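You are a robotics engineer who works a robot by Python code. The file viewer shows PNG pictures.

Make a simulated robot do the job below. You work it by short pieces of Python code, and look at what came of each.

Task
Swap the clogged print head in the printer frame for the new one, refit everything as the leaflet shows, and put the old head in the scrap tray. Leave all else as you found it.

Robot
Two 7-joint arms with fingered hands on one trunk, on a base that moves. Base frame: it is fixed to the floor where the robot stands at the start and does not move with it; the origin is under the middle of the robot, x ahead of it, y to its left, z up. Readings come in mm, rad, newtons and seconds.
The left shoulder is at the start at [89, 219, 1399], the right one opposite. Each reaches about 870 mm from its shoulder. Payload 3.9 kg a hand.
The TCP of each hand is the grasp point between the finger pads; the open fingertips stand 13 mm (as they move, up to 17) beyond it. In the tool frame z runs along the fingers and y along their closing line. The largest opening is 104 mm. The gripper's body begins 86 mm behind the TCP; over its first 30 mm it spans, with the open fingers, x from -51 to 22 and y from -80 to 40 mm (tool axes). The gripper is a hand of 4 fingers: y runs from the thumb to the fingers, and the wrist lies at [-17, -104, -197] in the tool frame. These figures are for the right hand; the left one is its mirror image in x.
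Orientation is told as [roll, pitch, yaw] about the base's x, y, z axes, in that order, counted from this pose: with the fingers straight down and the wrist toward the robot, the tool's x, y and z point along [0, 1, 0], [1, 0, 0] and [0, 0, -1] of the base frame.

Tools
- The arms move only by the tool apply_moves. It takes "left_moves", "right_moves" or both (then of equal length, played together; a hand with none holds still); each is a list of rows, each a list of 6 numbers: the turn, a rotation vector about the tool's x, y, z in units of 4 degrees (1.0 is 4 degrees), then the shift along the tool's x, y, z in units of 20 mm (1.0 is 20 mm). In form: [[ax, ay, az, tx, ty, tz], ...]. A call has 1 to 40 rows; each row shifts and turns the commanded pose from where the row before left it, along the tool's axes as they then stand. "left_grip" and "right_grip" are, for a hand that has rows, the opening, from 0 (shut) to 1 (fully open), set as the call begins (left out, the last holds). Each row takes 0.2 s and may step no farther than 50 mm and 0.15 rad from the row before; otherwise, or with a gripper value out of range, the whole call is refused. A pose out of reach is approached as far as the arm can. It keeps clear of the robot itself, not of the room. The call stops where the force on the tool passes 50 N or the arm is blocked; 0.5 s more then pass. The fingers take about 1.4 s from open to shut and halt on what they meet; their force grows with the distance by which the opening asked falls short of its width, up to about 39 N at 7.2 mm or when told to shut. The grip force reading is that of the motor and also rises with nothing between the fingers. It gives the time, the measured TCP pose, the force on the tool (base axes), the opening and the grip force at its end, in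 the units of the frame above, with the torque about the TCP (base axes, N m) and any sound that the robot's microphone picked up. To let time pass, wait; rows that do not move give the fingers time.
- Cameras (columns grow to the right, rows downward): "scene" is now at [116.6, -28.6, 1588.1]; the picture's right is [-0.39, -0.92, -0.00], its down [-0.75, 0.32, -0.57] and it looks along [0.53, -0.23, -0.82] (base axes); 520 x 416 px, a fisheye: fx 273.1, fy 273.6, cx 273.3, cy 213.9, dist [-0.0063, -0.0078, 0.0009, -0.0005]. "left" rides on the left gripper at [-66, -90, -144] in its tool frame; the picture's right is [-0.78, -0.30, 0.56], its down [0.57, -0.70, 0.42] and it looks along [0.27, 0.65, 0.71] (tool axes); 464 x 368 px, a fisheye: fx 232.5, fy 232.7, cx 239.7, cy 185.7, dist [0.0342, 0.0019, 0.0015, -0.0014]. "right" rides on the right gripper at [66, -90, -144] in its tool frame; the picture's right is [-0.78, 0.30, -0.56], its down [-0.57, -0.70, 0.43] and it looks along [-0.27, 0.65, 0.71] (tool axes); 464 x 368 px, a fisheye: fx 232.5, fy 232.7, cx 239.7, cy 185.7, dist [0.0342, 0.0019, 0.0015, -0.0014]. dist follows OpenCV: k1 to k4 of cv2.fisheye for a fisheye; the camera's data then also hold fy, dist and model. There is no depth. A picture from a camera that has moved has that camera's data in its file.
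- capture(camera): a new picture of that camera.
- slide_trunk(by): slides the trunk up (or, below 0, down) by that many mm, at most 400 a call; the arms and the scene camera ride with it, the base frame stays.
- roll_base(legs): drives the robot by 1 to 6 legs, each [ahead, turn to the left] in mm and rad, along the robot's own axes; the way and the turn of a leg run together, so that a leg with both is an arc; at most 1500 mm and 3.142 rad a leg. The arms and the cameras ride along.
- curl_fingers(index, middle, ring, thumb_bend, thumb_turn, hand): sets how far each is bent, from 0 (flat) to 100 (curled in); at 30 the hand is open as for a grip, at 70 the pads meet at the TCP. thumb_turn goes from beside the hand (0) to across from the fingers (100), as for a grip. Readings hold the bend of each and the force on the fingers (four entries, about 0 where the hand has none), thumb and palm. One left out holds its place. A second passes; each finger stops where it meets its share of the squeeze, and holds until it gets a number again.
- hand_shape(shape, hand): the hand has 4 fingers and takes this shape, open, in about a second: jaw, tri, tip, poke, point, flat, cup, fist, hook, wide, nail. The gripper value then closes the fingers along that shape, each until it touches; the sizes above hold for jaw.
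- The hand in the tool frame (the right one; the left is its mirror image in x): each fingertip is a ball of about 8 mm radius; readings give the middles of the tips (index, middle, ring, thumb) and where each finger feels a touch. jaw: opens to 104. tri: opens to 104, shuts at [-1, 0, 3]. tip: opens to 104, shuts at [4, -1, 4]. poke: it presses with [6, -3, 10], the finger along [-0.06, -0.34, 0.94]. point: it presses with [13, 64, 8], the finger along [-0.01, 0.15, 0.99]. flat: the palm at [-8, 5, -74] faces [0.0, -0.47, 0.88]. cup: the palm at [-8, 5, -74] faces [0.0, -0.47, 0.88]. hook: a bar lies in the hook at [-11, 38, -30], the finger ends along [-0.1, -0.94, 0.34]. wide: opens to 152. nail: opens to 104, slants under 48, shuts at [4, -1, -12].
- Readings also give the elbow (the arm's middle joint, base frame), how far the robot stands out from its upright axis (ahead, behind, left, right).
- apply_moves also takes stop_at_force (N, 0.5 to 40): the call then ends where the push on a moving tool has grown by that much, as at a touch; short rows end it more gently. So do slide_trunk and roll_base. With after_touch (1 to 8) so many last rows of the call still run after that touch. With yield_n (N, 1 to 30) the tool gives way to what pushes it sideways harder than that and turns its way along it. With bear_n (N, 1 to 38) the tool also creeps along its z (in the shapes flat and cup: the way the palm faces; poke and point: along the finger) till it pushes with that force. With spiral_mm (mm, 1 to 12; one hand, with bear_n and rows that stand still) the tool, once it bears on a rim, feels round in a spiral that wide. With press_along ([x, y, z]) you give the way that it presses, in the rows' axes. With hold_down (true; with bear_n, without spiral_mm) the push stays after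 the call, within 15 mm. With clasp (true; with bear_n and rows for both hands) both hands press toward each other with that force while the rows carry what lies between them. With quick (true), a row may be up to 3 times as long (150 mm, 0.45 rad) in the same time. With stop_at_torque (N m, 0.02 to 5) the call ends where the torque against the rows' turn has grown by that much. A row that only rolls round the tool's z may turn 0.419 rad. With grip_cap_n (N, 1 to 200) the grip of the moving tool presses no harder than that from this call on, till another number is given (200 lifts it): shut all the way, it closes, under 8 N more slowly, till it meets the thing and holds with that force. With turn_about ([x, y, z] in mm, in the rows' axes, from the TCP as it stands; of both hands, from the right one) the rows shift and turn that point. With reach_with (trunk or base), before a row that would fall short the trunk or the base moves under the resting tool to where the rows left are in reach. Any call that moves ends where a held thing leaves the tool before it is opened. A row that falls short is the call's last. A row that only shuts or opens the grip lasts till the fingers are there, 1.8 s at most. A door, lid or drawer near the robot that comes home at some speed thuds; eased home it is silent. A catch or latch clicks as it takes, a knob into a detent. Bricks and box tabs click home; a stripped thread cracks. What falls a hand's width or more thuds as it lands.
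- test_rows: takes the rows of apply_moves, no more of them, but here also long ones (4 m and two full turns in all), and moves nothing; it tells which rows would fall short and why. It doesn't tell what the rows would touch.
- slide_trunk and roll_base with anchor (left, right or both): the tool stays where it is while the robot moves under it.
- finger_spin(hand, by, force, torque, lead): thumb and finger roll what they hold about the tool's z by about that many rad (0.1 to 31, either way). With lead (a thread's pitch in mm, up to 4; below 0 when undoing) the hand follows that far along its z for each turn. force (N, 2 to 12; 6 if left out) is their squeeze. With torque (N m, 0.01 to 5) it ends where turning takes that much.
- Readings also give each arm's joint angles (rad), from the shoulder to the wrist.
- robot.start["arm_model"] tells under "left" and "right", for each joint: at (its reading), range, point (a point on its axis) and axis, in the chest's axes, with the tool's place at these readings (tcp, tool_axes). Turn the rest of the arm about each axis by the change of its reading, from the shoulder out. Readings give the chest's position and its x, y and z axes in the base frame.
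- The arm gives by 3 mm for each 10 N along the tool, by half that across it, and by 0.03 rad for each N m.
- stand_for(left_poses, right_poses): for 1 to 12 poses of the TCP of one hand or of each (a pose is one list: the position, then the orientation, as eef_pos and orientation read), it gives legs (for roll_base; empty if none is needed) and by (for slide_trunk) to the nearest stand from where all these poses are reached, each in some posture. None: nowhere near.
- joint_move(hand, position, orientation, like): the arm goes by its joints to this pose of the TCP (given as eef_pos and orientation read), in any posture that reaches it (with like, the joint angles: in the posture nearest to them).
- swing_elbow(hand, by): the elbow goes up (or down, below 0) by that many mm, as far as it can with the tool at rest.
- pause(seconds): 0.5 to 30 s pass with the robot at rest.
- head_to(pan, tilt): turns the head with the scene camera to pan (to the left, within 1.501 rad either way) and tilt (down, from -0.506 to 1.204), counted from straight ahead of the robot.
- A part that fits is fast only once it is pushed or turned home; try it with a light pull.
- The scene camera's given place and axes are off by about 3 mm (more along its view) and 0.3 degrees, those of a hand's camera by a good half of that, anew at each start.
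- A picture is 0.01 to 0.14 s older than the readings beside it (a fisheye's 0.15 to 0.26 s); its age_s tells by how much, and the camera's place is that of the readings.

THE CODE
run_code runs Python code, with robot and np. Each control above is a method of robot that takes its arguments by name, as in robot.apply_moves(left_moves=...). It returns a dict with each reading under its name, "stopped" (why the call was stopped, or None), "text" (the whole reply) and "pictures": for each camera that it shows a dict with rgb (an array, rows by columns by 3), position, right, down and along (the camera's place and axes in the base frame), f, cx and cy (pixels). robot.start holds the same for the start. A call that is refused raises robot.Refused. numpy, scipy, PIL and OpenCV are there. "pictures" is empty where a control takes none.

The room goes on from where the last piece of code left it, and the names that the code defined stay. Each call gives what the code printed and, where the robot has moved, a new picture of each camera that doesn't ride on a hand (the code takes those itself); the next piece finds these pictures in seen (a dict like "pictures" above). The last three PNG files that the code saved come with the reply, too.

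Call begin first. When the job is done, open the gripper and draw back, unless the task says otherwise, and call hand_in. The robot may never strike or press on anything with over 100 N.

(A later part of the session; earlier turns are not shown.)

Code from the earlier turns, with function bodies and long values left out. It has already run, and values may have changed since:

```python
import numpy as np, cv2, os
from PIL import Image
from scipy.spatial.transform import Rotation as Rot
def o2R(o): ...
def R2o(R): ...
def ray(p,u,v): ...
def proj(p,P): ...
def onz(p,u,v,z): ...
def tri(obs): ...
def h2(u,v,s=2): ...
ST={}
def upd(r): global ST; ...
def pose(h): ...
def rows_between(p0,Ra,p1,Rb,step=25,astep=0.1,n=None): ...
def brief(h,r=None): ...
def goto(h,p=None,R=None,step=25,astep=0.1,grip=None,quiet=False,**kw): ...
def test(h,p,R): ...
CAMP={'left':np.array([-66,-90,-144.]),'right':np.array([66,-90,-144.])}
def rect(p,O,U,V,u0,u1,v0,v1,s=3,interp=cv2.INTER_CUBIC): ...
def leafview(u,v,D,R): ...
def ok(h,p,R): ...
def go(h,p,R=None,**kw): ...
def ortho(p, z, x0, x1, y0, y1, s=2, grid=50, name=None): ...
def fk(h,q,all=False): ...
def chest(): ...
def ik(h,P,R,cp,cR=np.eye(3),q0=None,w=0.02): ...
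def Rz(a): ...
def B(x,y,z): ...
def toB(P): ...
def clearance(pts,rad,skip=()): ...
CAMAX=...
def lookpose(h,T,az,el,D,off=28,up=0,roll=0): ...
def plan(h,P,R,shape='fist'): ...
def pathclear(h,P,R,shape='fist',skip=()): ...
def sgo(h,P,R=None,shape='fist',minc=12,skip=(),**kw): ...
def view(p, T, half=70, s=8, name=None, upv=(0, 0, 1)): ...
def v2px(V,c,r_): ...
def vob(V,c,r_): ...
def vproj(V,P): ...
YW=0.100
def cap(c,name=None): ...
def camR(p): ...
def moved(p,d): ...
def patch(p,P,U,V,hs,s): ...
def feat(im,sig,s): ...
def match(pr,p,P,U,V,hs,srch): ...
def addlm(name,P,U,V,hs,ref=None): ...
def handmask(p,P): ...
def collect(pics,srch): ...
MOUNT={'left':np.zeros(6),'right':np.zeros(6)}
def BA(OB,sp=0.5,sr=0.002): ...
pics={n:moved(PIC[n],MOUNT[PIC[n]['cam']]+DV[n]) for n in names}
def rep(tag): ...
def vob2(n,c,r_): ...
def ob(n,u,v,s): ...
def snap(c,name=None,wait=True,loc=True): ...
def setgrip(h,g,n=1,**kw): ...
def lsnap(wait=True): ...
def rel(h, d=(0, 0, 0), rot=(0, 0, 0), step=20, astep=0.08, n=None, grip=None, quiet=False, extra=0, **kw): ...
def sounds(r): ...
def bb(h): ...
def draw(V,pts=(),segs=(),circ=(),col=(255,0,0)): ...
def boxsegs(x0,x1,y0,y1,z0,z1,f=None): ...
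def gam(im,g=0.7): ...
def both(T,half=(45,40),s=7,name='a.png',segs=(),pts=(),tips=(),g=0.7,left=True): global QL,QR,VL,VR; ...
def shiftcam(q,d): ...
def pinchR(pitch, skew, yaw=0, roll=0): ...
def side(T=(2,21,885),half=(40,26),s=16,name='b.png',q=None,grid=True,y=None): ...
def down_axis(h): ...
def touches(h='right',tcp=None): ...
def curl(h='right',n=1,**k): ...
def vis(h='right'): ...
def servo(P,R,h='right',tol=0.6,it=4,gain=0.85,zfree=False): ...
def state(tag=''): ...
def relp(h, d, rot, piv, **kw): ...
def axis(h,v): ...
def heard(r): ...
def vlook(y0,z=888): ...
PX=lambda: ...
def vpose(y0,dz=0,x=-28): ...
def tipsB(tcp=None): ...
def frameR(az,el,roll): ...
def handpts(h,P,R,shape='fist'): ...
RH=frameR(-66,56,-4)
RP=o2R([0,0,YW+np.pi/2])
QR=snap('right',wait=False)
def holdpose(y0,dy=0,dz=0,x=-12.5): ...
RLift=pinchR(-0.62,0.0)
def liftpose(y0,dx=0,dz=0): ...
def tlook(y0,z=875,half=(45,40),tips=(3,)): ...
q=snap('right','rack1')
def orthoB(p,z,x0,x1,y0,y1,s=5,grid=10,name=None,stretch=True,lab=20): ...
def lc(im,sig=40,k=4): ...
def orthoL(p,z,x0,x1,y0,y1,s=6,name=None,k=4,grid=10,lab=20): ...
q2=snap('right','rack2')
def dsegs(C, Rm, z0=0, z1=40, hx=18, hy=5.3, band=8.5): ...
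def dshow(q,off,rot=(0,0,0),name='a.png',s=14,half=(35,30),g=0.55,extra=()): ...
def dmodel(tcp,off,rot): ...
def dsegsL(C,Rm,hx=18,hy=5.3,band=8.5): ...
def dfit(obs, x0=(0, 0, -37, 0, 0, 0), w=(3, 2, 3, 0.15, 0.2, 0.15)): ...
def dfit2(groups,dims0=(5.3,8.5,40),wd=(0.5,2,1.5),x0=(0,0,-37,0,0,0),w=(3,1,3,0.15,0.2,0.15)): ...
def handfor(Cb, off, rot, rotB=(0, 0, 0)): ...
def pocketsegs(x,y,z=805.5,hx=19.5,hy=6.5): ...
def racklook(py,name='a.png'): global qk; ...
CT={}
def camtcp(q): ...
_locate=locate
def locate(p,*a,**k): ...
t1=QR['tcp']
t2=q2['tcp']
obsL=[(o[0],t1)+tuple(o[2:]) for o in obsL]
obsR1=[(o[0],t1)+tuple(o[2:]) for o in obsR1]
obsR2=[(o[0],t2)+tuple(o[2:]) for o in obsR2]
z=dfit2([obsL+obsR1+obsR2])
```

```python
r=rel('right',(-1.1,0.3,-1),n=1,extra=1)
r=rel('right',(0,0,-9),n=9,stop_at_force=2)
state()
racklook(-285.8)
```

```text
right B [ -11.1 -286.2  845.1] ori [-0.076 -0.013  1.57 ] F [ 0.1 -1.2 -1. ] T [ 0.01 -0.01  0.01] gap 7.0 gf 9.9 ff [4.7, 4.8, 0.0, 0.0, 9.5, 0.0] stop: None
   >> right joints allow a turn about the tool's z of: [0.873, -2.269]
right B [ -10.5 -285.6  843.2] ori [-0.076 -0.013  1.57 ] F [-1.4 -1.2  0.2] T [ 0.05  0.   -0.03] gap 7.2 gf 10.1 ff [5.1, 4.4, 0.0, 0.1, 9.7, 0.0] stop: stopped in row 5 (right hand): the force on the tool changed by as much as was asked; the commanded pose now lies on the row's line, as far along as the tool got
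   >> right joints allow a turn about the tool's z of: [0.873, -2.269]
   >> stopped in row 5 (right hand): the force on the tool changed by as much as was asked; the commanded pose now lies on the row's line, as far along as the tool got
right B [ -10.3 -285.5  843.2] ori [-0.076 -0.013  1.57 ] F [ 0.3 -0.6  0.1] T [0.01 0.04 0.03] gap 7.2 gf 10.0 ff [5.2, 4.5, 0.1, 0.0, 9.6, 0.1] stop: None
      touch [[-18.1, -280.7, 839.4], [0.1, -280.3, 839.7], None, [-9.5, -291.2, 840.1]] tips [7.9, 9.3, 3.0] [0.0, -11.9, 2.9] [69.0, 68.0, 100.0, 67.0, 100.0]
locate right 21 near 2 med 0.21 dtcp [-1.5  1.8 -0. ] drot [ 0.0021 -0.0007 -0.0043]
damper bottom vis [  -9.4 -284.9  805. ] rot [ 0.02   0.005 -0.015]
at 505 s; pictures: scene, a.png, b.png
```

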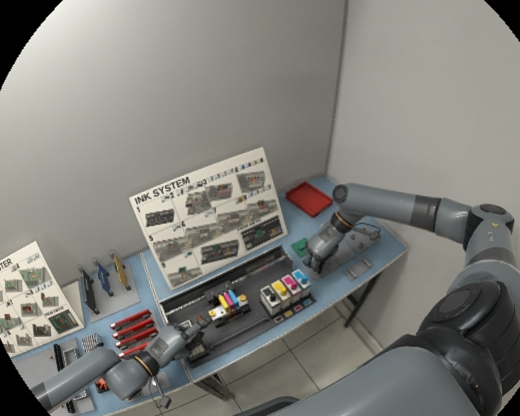

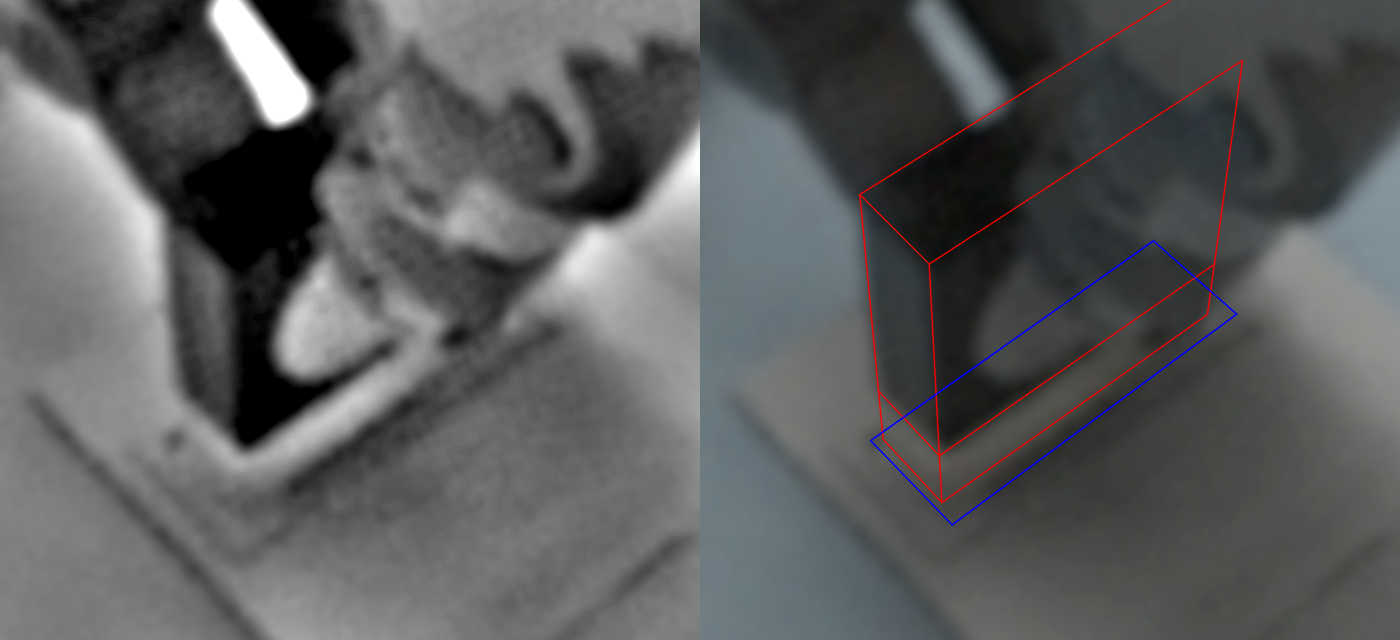

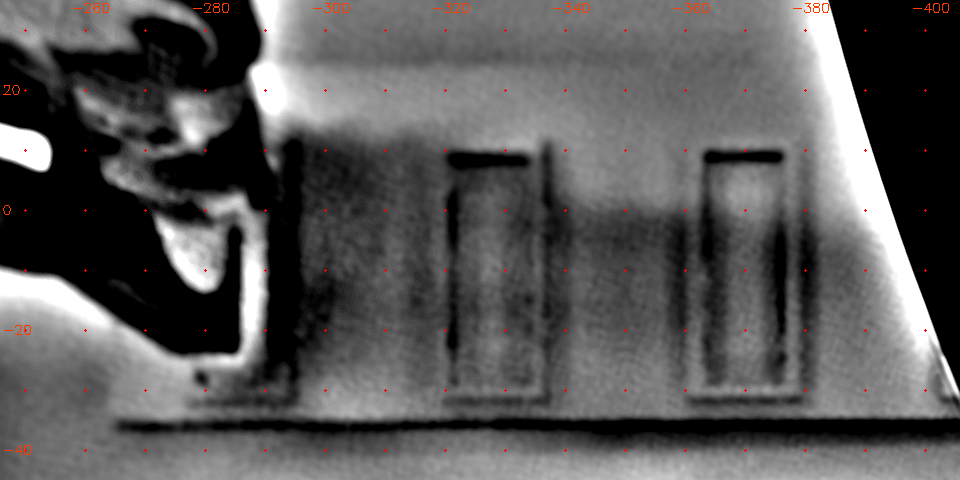

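```python
r=upd(robot.apply_moves(right_moves=[[0]*6]*5,bear_n=2.5,press_along=axis('right',(0,0,-1))))
state()
racklook(-285.3)
```

```text
right B [ -10.2 -285.5  843. ] ori [-0.076 -0.013  1.57 ] F [-0.2  0.3  2.2] T [ 0.01 -0.01  0.02] gap 7.2 gf 9.9 ff [5.2, 4.5, 0.0, 0.0, 9.9, 0.0] stop: None
      touch [[-18.1, -280.8, 839.2], [1.3, -280.3, 840.8], None, [-9.6, -291.5, 840.2]] tips [7.9, 9.3, 3.0] [0.0, -11.9, 2.9] [69.0, 68.0, 100.0, 67.0, 100.0]
locate right 21 near 2 med 0.21 dtcp [-1.5  1.8 -0.2] drot [ 0.0026 -0.0008 -0.0044]
damper bottom vis [  -9.4 -284.8  804.6] rot [ 0.02   0.005 -0.015]
at 507 s; pictures: scene, a.png, b.png
```

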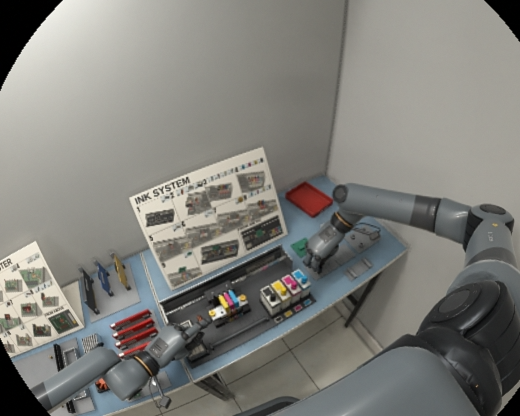

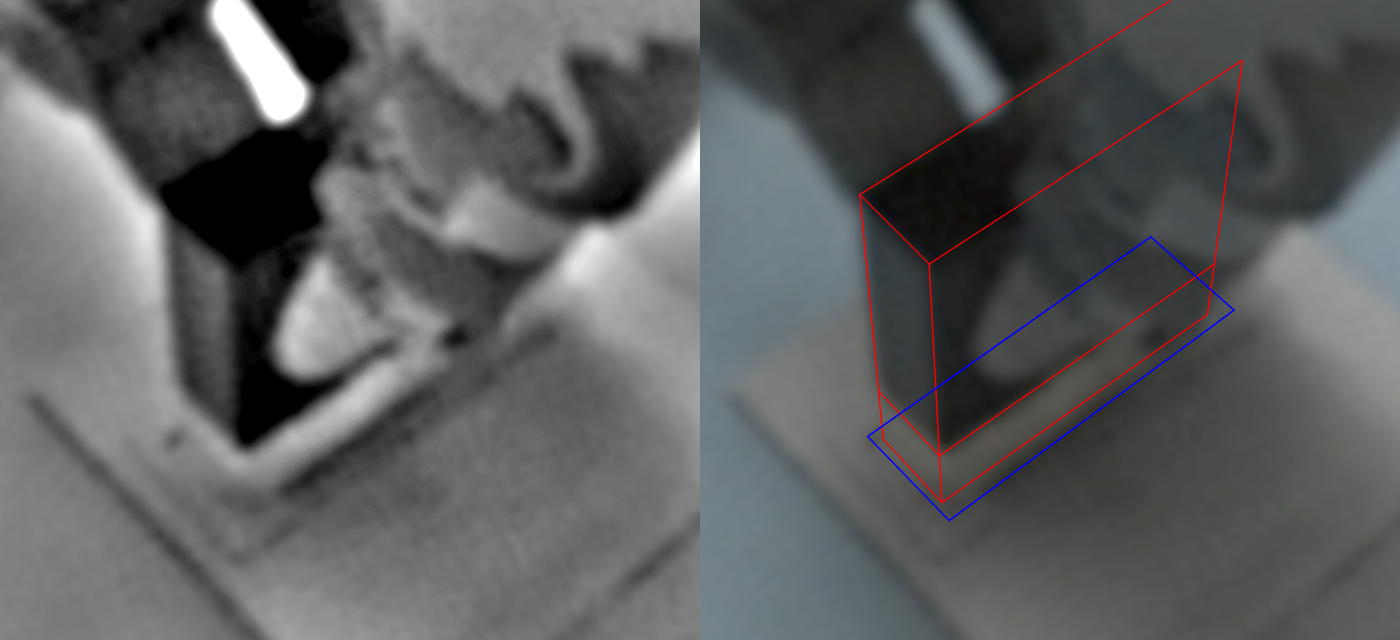

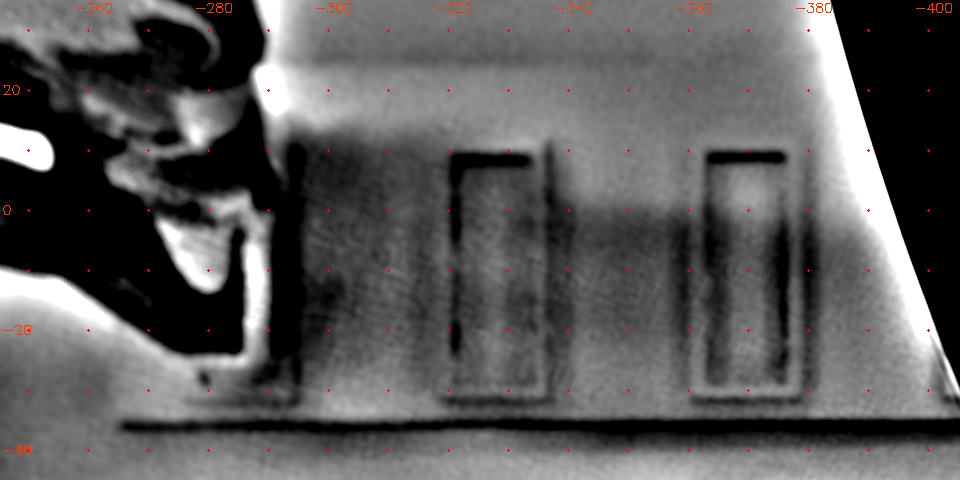

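```python
PK={'K':(pose('right')[0].copy(),pose('right')[1].copy())}
r=rel('right',(0,0,0.6),n=1)
setgrip('right',0.17,n=3)
state()
r=rel('right',(0,0,25),n=5)
qk=snap('right')
V=view(qk,B(-9,-285.5,822),(40,36),9);V['im']=gam(V['im'],0.7);im0=lc(V['im'],60,2)
draw(V,segs=dsegs(B(-9.4,-285,804.5),Rz(YW),hy=4.8,band=9))
Image.fromarray(np.hstack([im0,V['im']])).save('a.png')
```

```text
right B [ -10.3 -285.5  843.2] ori [-0.076 -0.013  1.57 ] F [-1.  -0.9  1.2] T [ 0.02 -0.03 -0.04] gap 7.2 gf 9.8 ff [5.1, 4.5, 0.0, 0.1, 9.7, 0.0] stop: None
   >> right joints allow a turn about the tool's z of: [0.873, -2.269]
right B [ -10.1 -285.5  842.8] ori [-0.076 -0.013  1.57 ] F [-0.6  0.4  0. ] T [-0.03  0.02 -0.01] gap 17.9 gf 0.1 ff [0.1, 0.1, 0.0, 0.0, 0.1, 0.1] stop: None
      touch [[-17.8, -280.7, 839.2], [1.6, -281.0, 839.1], None, [-9.9, -291.6, 839.3]] tips [7.7, 15.6, 4.4] [-0.9, -16.6, 3.3] [64.0, 63.0, 95.0, 63.0, 100.0]
right B [ -10.  -286.7  867.6] ori [-0.076 -0.013  1.57 ] F [-0.4  0.4  0.6] T [ 0.01 -0.   -0.03] gap 17.9 gf 0.2 ff [0.1, 0.0, 0.1, 0.0, 0.0, 0.0] stop: None
   >> right joints allow a turn about the tool's z of: [0.873, -2.269]
locate right 22 near 2 med 0.19 dtcp [0.1 1.7 0.9] drot [ 0.0002  0.0013 -0.0034]
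at 512 s; pictures: scene, a.png
```

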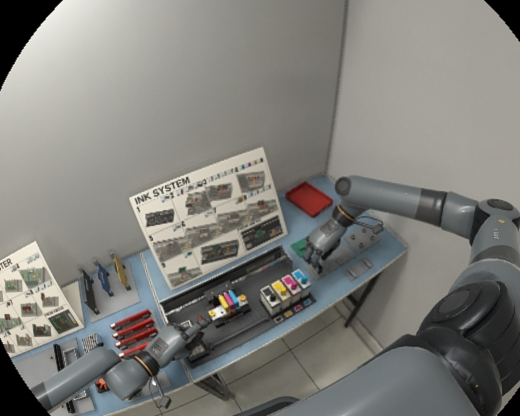

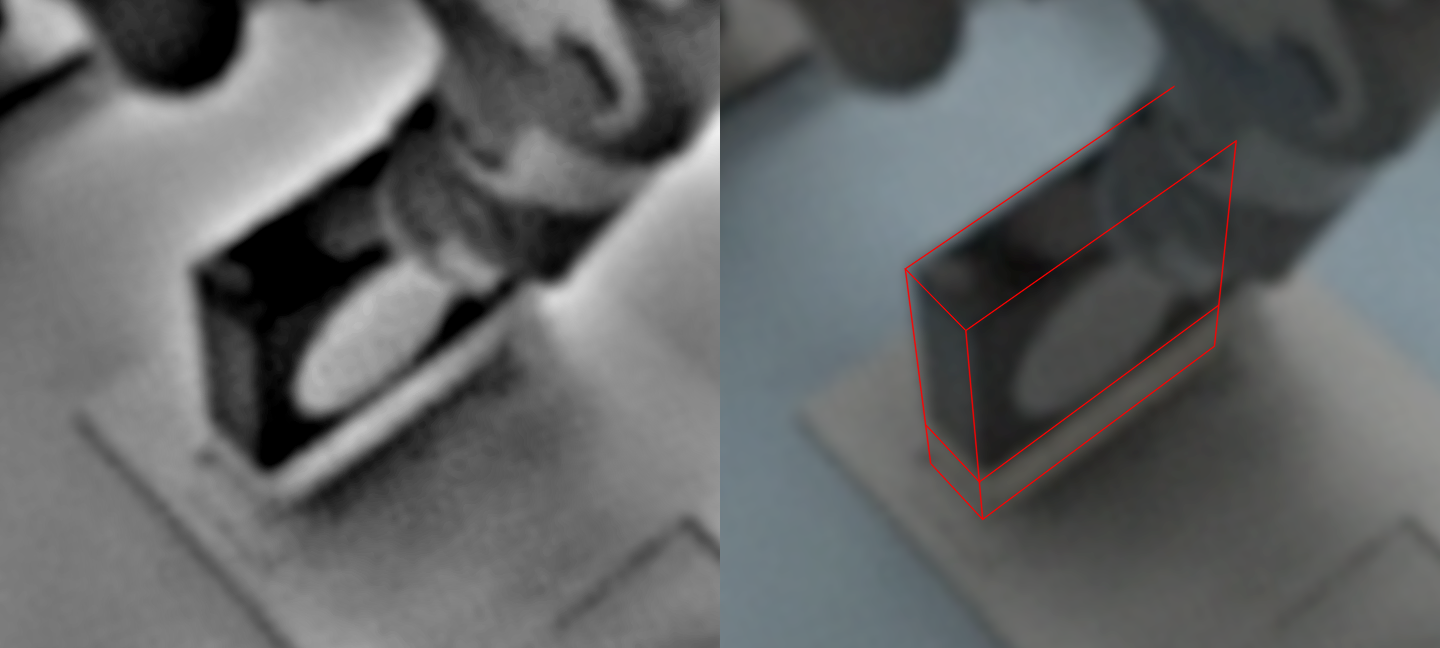

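```python
def to_lift(y0):
    r=go('right',B(0,toB(pose('right')[0])[1],990),pose('right')[1],step=25,quiet=True)
    r=go('right',B(0,-60,995),RP,step=30,quiet=True)
    r=go('right',liftpose(y0,-6,85),RLift,step=20,astep=0.12,quiet=True)
    r=upd(robot.hand_shape(shape='jaw',hand='right'))
    setgrip('right',0.8,n=2,grip_cap_n=30)
    r=go('right',liftpose(y0,-6,20),RLift,step=15,quiet=True)
    r=go('right',liftpose(y0,-2,1.5),RLift,step=6,stop_at_force=3)
    state()
to_lift(7)
OQ=snap('left')
P,R=tlook(7,870,half=(50,45))
```

```text
right t 524.0 pos [552.2, -55.1, 891.7] ori [0.001, -0.615, 0.096] F [-1.1, 0.4, 0.5] T [0.0, -0.03, 0.02] gap 83.1 gf 0.2 stopped None
right B [  9.3   7.8 891.6] ori [ 0.001 -0.615 -0.004] F [-0.5  0.8  0.3] T [0.02 0.02 0.  ] gap 83.1 gf 0.0 ff [0.1, 0.0, 0.0, 0.0, 0.0, 0.1] stop: None
      touch [[15.0, 15.7, 891.8], [15.5, -3.6, 890.4], None, [6.2, 7.9, 885.2]] tips [11.0, 48.8, 3.4] [-0.1, -51.3, 4.3] [38.0, 38.0, 38.0, 38.0, 98.0]
locate left 10 near 0 med 0.09 dtcp [ 0.4 -1.6  0.7] drot [ 0.0025 -0.0012 -0.0022]
locate right 24 near 3 med 0.16 dtcp [1.1 0.5 0.4] drot [ 0.0013 -0.0011 -0.0044]
vis tcp B [  8.39   7.39 893.03] ori [ 0.0002 -0.6164 -0.0095]
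tips B [[-31.0, 7.7, 859.9]]
at 526 s; pictures: scene, a.png
```

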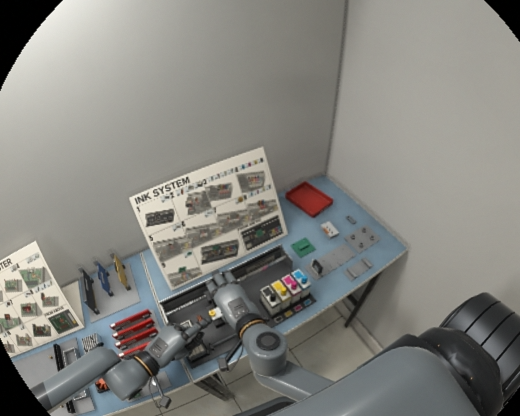

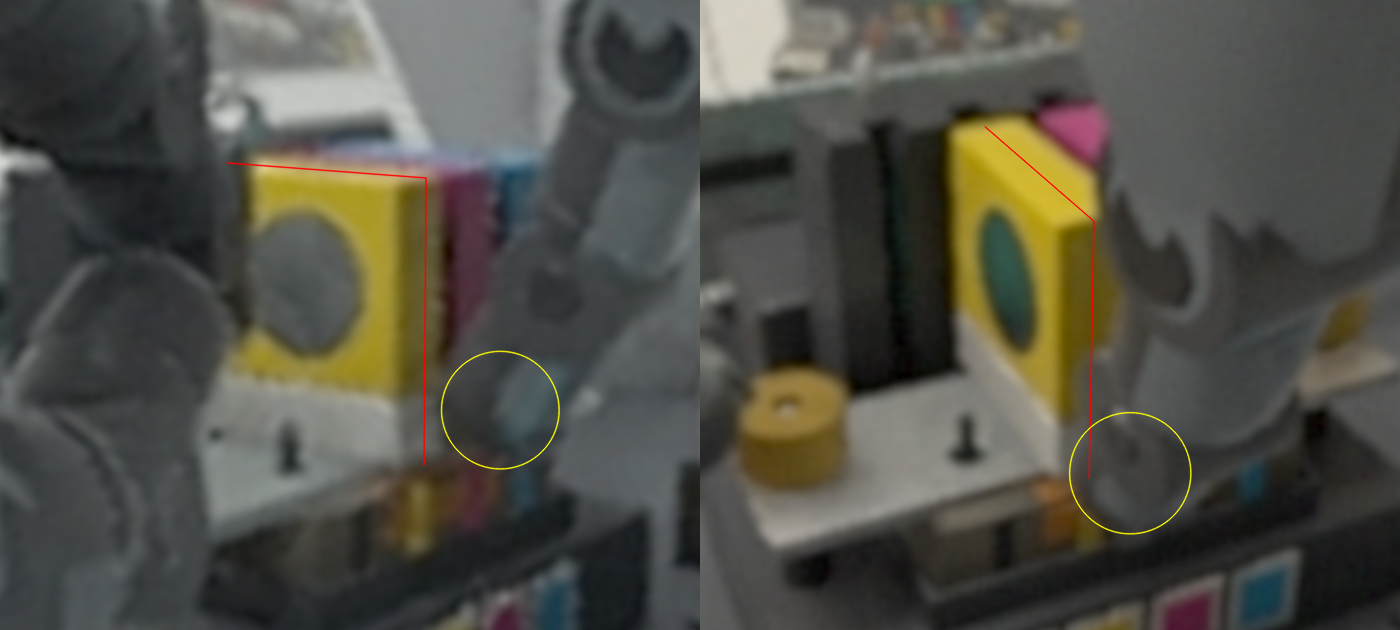

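```python
r=rel('right',(9,-0.5,-0.5),n=6,stop_at_force=3)
state()
r=rel('right',(0,0,0),n=1,extra=6,bear_n=11,press_along=axis('right',(1,0,0)))
state()
def popsteps(nmax=5,F=11):
    for i in range(nmax):
        r=rel('right',(0,0,2),n=2,extra=1,bear_n=F,press_along=axis('right',(1,0,0)),quiet=True)
        bb('right');h=heard(r);print('   heard',h,touches()[3])
        if h and 'pop' in str(h): return True
    return False
popsteps(4)
P,R=tlook(7,870,half=(50,45))
```

```text
right B [ 17.   6. 891.] ori [ 0.001 -0.613 -0.004] F [-1.7 -0.6  0.6] T [ 0.02  0.05 -0.02] gap 83.1 gf 0.1 ff [0.0, 0.0, 0.0, 0.0, 1.3, 0.0] stop: None
   >> right joints allow a turn about the tool's z of: [0.524, -2.443]
right B [ 16.5   6.  891.1] ori [ 0.001 -0.613 -0.004] F [-1.6 -0.3  1.4] T [0.02 0.1  0.  ] gap 84.8 gf 0.0 ff [0.0, 0.0, 0.1, 0.0, 2.1, 0.0] stop: None
      touch [None, None, None, [-15.9, 7.3, 859.6]] tips [11.0, 48.8, 3.4] [0.4, -50.6, 2.2] [38.0, 38.0, 38.0, 37.0, 98.0]
right B [ 20.2   6.6 893.1] ori [ 0.002 -0.606 -0.007] F [-9.8  0.6  0.5] T [ 0.06  0.32 -0.05] gap 83.0 gf 0.0 ff [0.0, 0.1, 0.1, 0.0, 9.4, 0.1] stop: None
   >> right joints allow a turn about the tool's z of: [0.524, -2.443]
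right B [ 20.    6.5 893. ] ori [ 0.001 -0.605 -0.006] F [-9.8  1.3  1. ] T [-0.    0.37 -0.02] gap 83.0 gf 0.0 ff [0.1, 0.1, 0.0, 0.0, 10.3, 0.1] stop: None
      touch [None, None, None, [-15.8, 6.9, 860.4]] tips [11.0, 48.8, 3.4] [0.3, -53.5, 2.3] [38.0, 38.0, 38.0, 38.0, 98.0]
right B [ 19.7   6.5 893.5] ori [-0.001 -0.605 -0.006] F [-10.6   0.6  -1.5] T [-0.02  0.3   0.03] gap 83.4 gf 0.0 ff [0.0, 0.1, 0.1, 0.1, 11.1, 0.0] stop: None
   heard [] [-15.6, 6.9, 861.3]
right B [ 18.    6.2 892.9] ori [-0.002 -0.604 -0.005] F [-13.1   0.   -4. ] T [-0.    0.26  0.03] gap 84.0 gf 0.0 ff [0.1, 0.1, 0.0, 0.0, 12.6, 0.0] stop: None
   heard [] [-17.4, 6.9, 861.3]
right B [ 17.3   6.4 896. ] ori [-0.002 -0.604 -0.003] F [-13.5   0.3  -3.3] T [0.   0.32 0.05] gap 84.3 gf 0.0 ff [0.0, 0.0, 0.1, 0.0, 13.0, 0.1] stop: None
   heard ['heard: pop'] [-15.1, 6.5, 864.1]
locate right 27 near 3 med 0.17 dtcp [-1.1 -0.   0.2] drot [ 0.0012 -0.0016 -0.0055]
vis tcp B [ 18.21   6.32 896.82] ori [-0.0021 -0.604  -0.008 ]
tips B [[-21.7, 6.4, 865.2]]
at 533 s; pictures: scene, a.png
```

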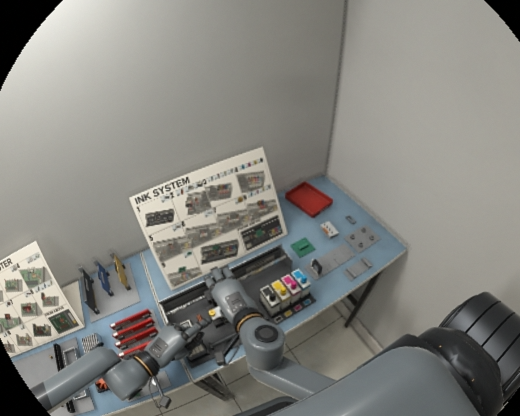

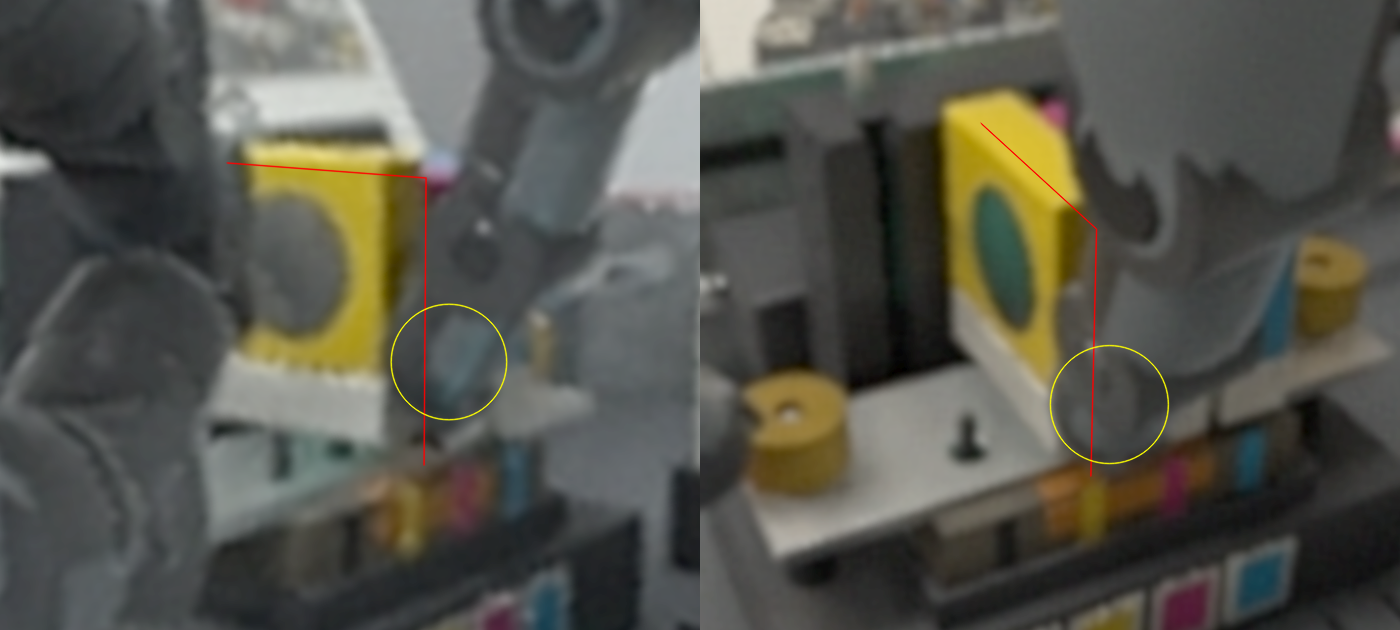

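```python
r=rel('right',(-9,0,0),n=6,extra=1)
print(heard(r))
r=go('right',liftpose(7,-1,-1),RLift,step=4,stop_at_force=3)
r=rel('right',(9,0,0),n=6,stop_at_force=2)
r=rel('right',(0,0,0),n=1,extra=5,bear_n=3,press_along=axis('right',(1,0,0)))
state()
P,R=tlook(7,870,half=(50,45))
```

```text
right B [ 12.3   6.2 896.2] ori [-0.002 -0.611 -0.004] F [-3.5 -0.4  0.7] T [0.01 0.08 0.  ] gap 82.2 gf 0.1 ff [0.0, 0.0, 0.1, 0.0, 3.5, 0.0] stop: None
   >> right joints allow a turn about the tool's z of: [0.524, -2.618]
[]
right t 536.1 pos [554.4, -55.5, 890.4] ori [0.004, -0.626, 0.101] F [0.7, 0.4, 0.0] T [0.0, 0.01, 0.0] gap 83.7 gf 0.1 stopped None
right B [ 16.8   7.5 891.8] ori [ 0.004 -0.626  0.002] F [-1.5 -0.2 -1.1] T [-0.03  0.    0.01] gap 82.1 gf 0.1 ff [0.0, 0.1, 0.0, 0.0, 1.5, 0.0] stop: stopped in row 6 (right hand): the force on the tool changed by as much as was asked; the commanded pose now lies on the row's line, as far along as the tool got
   >> right joints allow a turn about the tool's z of: [0.524, -2.443]
   >> stopped in row 6 (right hand): the force on the tool changed by as much as was asked; the commanded pose now lies on the row's line, as far along as the tool got
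right B [ 16.6   7.6 892. ] ori [ 0.005 -0.624  0.002] F [-3.  -0.3  0.5] T [0.01 0.1  0.01] gap 84.3 gf 0.0 ff [0.1, 0.1, 0.1, 0.0, 3.3, 0.1] stop: None
   >> right joints allow a turn about the tool's z of: [0.524, -2.443]
right B [ 16.5   7.6 892. ] ori [ 0.005 -0.624  0.002] F [-4.2  0.4  0.4] T [ 0.05  0.12 -0.01] gap 84.7 gf 0.1 ff [0.0, 0.0, 0.0, 0.0, 3.5, 0.0] stop: None
      touch [None, None, None, [-15.8, 8.1, 859.6]] tips [11.0, 48.8, 3.4] [0.4, -51.6, 3.0] [38.0, 38.0, 38.0, 37.0, 99.0]
locate right 25 near 3 med 0.15 dtcp [-0.2 -0.3  1.7] drot [ 0.0008 -0.0015 -0.0052]
vis tcp B [ 17.24   7.17 892.42] ori [ 0.0052 -0.6229 -0.0043]
tips B [[-22.0, 7.3, 860.1]]
at 540 s; pictures: scene, a.png
```

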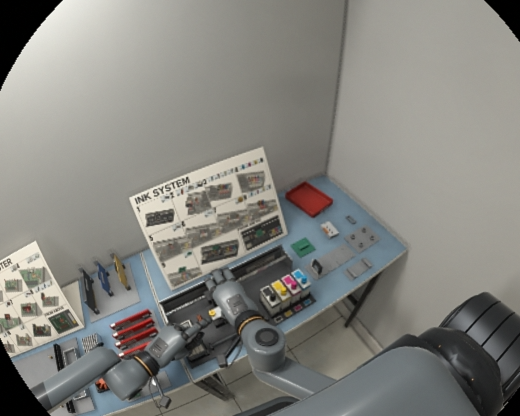

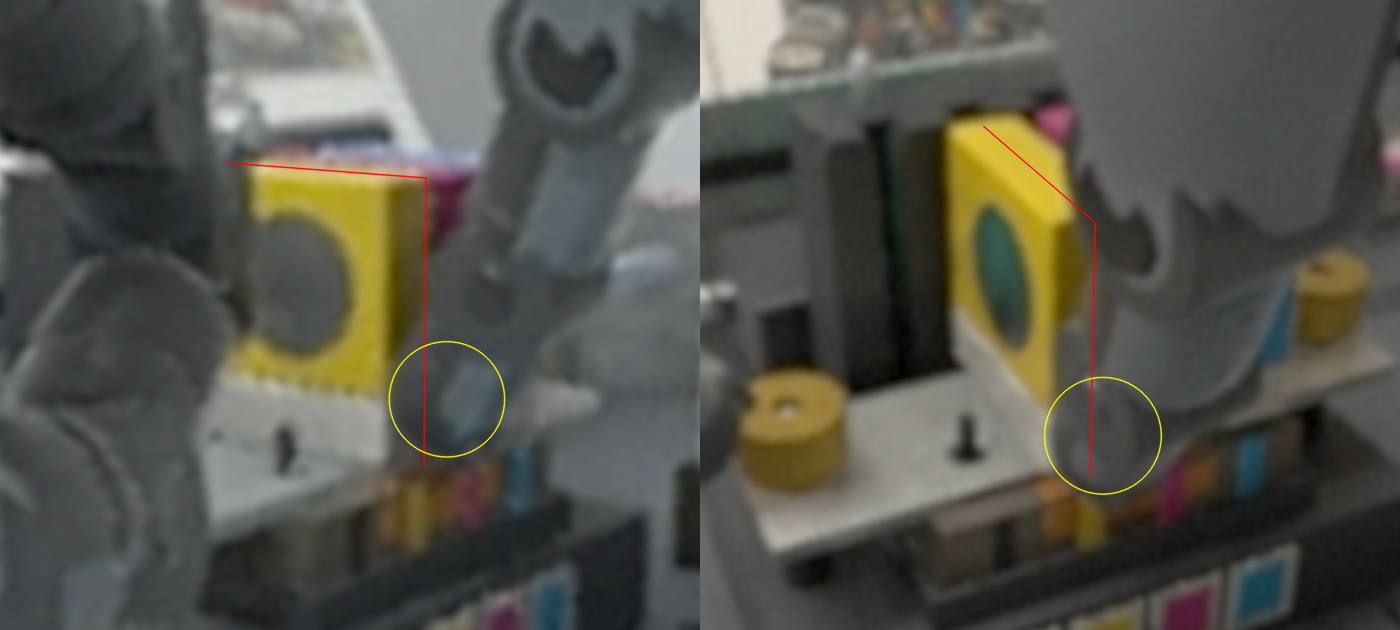

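```python
r=rel('right',(0,0,9),n=6,extra=1)
state()
P,R=tlook(7,875,half=(50,45))
```

```text
right B [ 16.9   7.4 899.9] ori [ 0.005 -0.624  0.002] F [-4.2  0.1 -1. ] T [-0.    0.08  0.  ] gap 82.7 gf 0.0 ff [0.0, 0.0, 0.0, 0.0, 3.3, 0.1] stop: None
   >> right joints allow a turn about the tool's z of: [0.524, -2.443]
right B [ 16.8   7.3 899.9] ori [ 0.005 -0.624  0.002] F [-3.   0.  -0.9] T [0.  0.1 0. ] gap 82.7 gf 0.2 ff [0.1, 0.0, 0.0, 0.0, 3.2, 0.1] stop: None
      touch [None, None, None, [-15.8, 7.7, 868.4]] tips [11.0, 48.8, 3.4] [-0.1, -50.7, 3.4] [38.0, 38.0, 38.0, 39.0, 98.0]
locate right 27 near 3 med 0.16 dtcp [-0.3 -0.6 -1.3] drot [ 0.0014  0.0011 -0.0069]
vis tcp B [ 17.29   6.79 900.11] ori [ 0.0039 -0.6246 -0.0032]
tips B [[-21.9, 6.8, 867.7]]
at 543 s; pictures: scene, a.png
```

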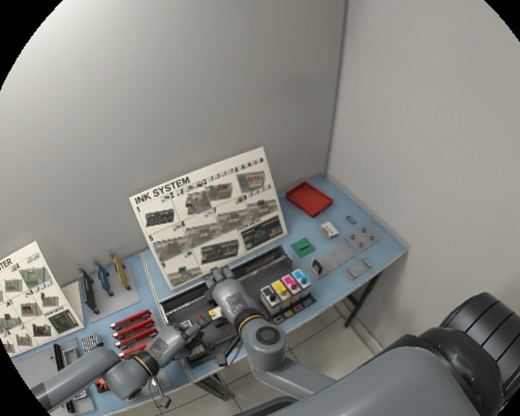

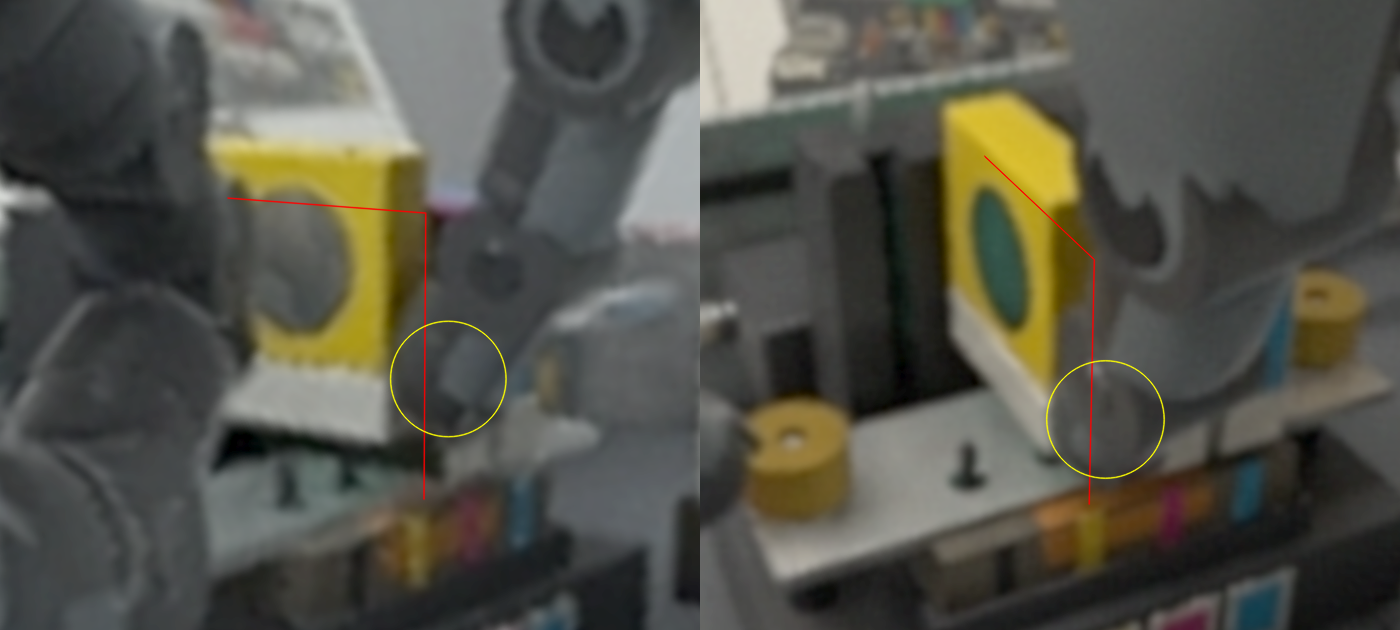

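```python
r=rel('right',(0,0,8.5),n=6,extra=1)
state()
r=go('left',holdpose(7,22,7,x=-12),RH,step=8,stop_at_force=3,quiet=True)
r=go('left',holdpose(7,6,3,x=-12),RH,step=4,stop_at_force=3)
OQ=snap('left');P,R=OQ['tcp'];print('left tip',toB(P+R@np.array(ST['left_fingertips'][0])).round(1))
P,R=tlook(7,880,half=(50,45))
```

```text
right B [ 18.7   8.4 907.9] ori [ 0.003 -0.623  0.002] F [-3.8 -0.6 -1.1] T [0.01 0.08 0.  ] gap 83.6 gf 0.0 ff [0.0, 0.1, 0.0, 0.0, 3.8, 0.1] stop: None
   >> right joints allow a turn about the tool's z of: [0.524, -2.618]
right B [ 18.7   8.5 907.9] ori [ 0.003 -0.623  0.002] F [-4.9  0.9 -1.5] T [ 0.01  0.07 -0.01] gap 83.6 gf 0.1 ff [0.0, 0.1, 0.1, 0.0, 4.1, 0.0] stop: None
      touch [None, None, None, [-14.8, 8.5, 874.9]] tips [11.0, 48.8, 3.4] [0.2, -50.4, 2.4] [38.0, 38.0, 38.0, 38.0, 99.0]
left t 547.7 pos [511.0, 9.6, 839.2] ori [-0.04, -0.588, -0.97] F [-0.3, -0.1, -0.7] T [-0.01, 0.0, -0.02] gap 96.1 gf 0.1 stopped None
locate left 14 near 1 med 0.11 dtcp [-0.3 -0.2  0.9] drot [ 0.0016 -0.0002  0.0005]
left tip [-12.1  23.4 875.6]
locate right 27 near 3 med 0.19 dtcp [ 0.7 -0.  -0.1] drot [ 0.0016 -0.0008 -0.0036]
vis tcp B [ 17.07   7.78 908.54] ori [ 0.003  -0.6224 -0.0031]
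tips B [[-21.1, 8.1, 877.6]]
at 549 s; pictures: scene, a.png
```

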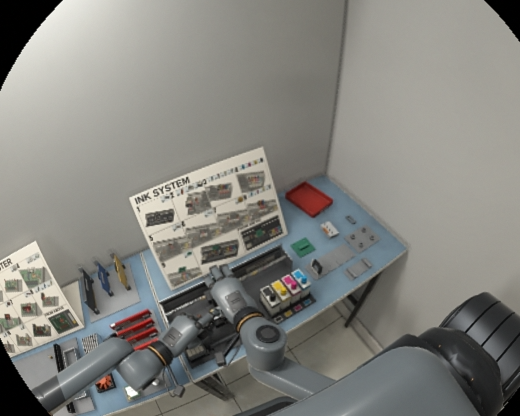

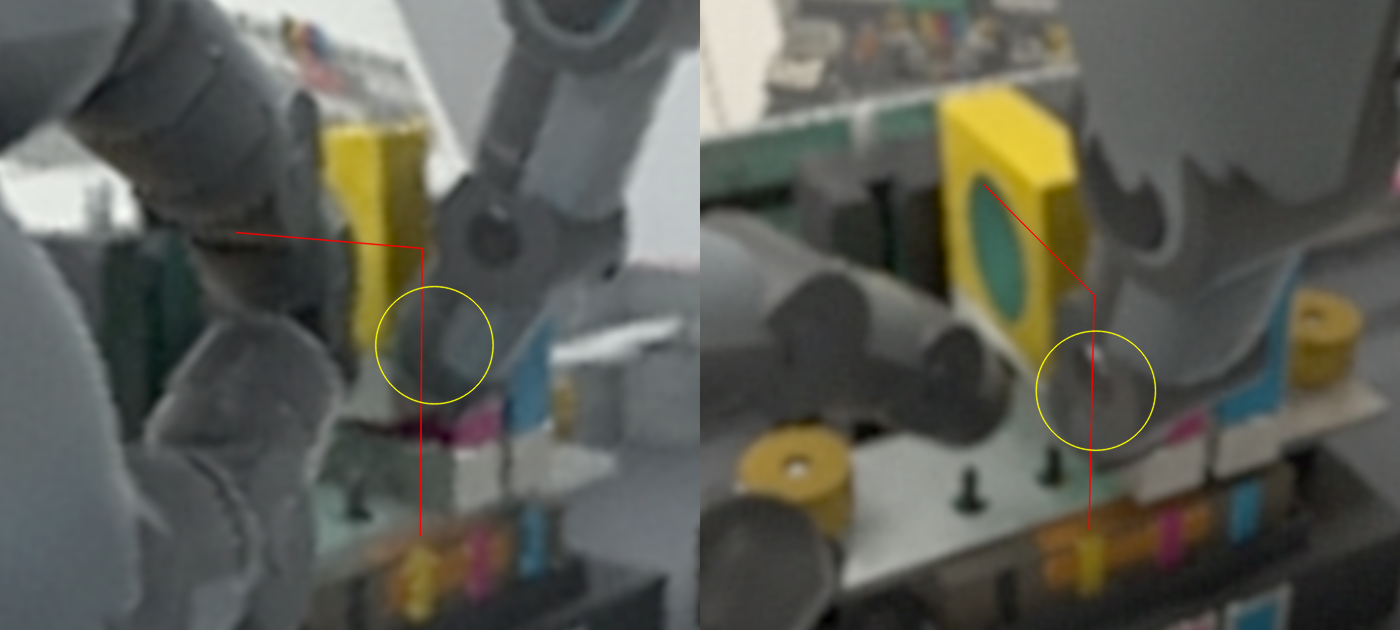

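```python
def takeover(y0):
    global OQ
    r=upd(robot.apply_moves(left_moves=[[0]*6]*10,bear_n=2.5,press_along=axis('left',(0,-1,0)),hold_down=True))
    r=upd(robot.pause(seconds=2));bb('left');print(touches('left')[0])
    assert ST['left_finger forces'][0]>1.5
    r=rel('right',(-5,0,0),n=4,extra=1,quiet=True)
    r=upd(robot.pause(seconds=1))
    r=rel('right',(-7,0,0),n=4,extra=1,quiet=True)
    state();bb('left')
    OQ=snap('left');P,R=OQ['tcp'];print('left tip',toB(P+R@np.array(ST['left_fingertips'][0])).round(1),touches('left',(P,R))[0])
    P,R=tlook(y0,880,half=(50,45))
takeover(7)
```

```text
left B [-25.3  72.1 838. ] ori [-0.042 -0.589 -1.066] F [-0.9  2.1 -0.5] T [-0.04  0.    0.04] gap 96.1 gf 0.1 ff [2.3, 0.0, 0.0, 0.1, 0.1, 0.0] stop: None
[-12.5, 10.2, 872.1]
right B [  7.4   8.5 908.3] ori [ 0.005 -0.626  0.003] F [ 1.  -0.3 -0.3] T [0.03 0.02 0.01] gap 81.7 gf 0.0 ff [0.0, 0.0, 0.0, 0.1, 0.0, 0.0] stop: None
      touch [None, None, None, [-21.3, 9.8, 877.5]] tips [11.0, 48.8, 3.4] [-0.1, -50.1, 2.8] [38.0, 38.0, 38.0, 39.0, 99.0]
left B [-25.   70.8 839.6] ori [-0.043 -0.593 -1.07 ] F [-0.1  2.6 -0.4] T [-0.09 -0.    0.  ] gap 96.1 gf 0.0 ff [2.5, 0.1, 0.0, 0.1, 0.0, 0.0] stop: None
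locate left 14 near 1 med 0.18 dtcp [-0.9 -0.7  0.8] drot [0.001  0.001  0.0004]
left tip [-10.6  17.4 874.9] [-11.3, 8.0, 872.8]
locate right 28 near 3 med 0.18 dtcp [-1.3 -0.6 -0.1] drot [ 0.     -0.0002 -0.0065]
vis tcp B [  7.6    7.87 909.24] ori [ 0.0018 -0.6272 -0.0026]
tips B [[-31.3, 7.9, 877.6]]
at 558 s; pictures: scene, a.png
```

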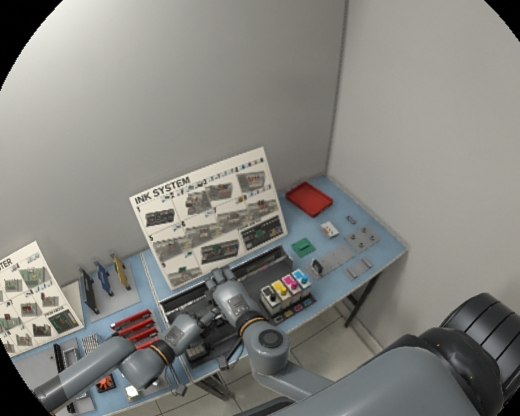

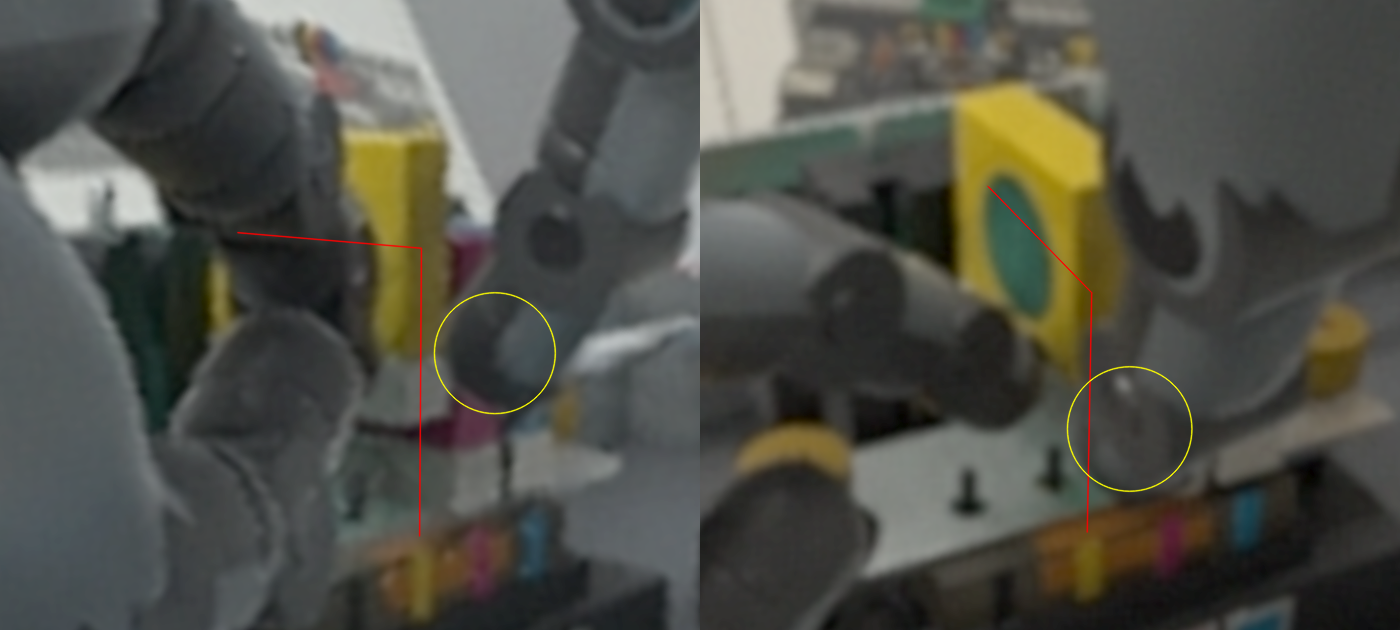

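```python
P,R=OQ['tcp'];print([toB(P+R@np.array(t)).round(1).tolist() for t in ST['left_fingertips']])
def to_pinch(y0):
    global OQ
    r=rel('right',(-6,0,15),step=8,quiet=True)
    r=rel('right',(0,0,55),step=15,quiet=True)
    r=upd(robot.hand_shape(shape='tri',hand='right'))
    setgrip('right',0.19)
    r=go('right',B(3,y0-10,965),RP,step=15,astep=0.1,quiet=True)
    r=go('right',B(2.5,y0-2,925),RP,step=10,stop_at_force=3)
    r=go('right',B(2.5,y0-2,904),RP,step=4,stop_at_force=2.5)
    bb('right');bb('left')
    OQ=snap('left')
    P,R=both(B(0,y0-2,900),half=(45,45),s=7,tips=(0,1,3))
to_pinch(7)
```

```text
[[-10.6, 17.4, 874.9], [-30.1, 108.2, 881.2], [-16.1, 120.7, 883.2], [-35.4, 51.7, 878.3]]
right t 569.3 pos [545.6, -58.0, 924.8] ori [0.003, 0.002, 1.676] F [-0.6, -0.6, 0.0] T [-0.02, -0.01, 0.01] gap 18.9 gf 0.1 stopped None
right t 571.0 pos [545.8, -59.4, 903.2] ori [-0.003, -0.003, 1.668] F [-0.1, -0.3, -0.2] T [-0.03, -0.01, 0.0] gap 18.9 gf 0.1 stopped None
right B [  2.3   4.1 903.2] ori [-0.003 -0.003  1.568] F [-0.1 -0.3 -0.2] T [-0.03 -0.01  0.  ] gap 18.9 gf 0.1 ff [0.0, 0.0, 0.0, 0.0, 0.1, 0.1] stop: None
left B [-25.   71.2 839.3] ori [-0.041 -0.594 -1.07 ] F [-0.5  3.1 -0.1] T [-0.06 -0.03 -0.01] gap 0.1 gf 0.1 ff [3.1, 0.0, 0.0, 0.0, 0.0, 0.0] stop: None
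locate left 9 near 1 med 0.11 dtcp [-0.4 -1.1  0.6] drot [-0.0005 -0.0004  0.0003]
locate right 4 near 0 med 0.31 dtcp [-0.6  0.6 -0.2] drot [-0.0018 -0.0008  0.0015]
vis tcp B [  2.22   3.92 902.39] ori [-0.0048 -0.0031  1.5684]
tips B [[-5.7, 20.4, 898.4], [13.8, 22.0, 898.8], [2.0, -14.3, 899.4]]
at 572 s; pictures: scene, a.png
```

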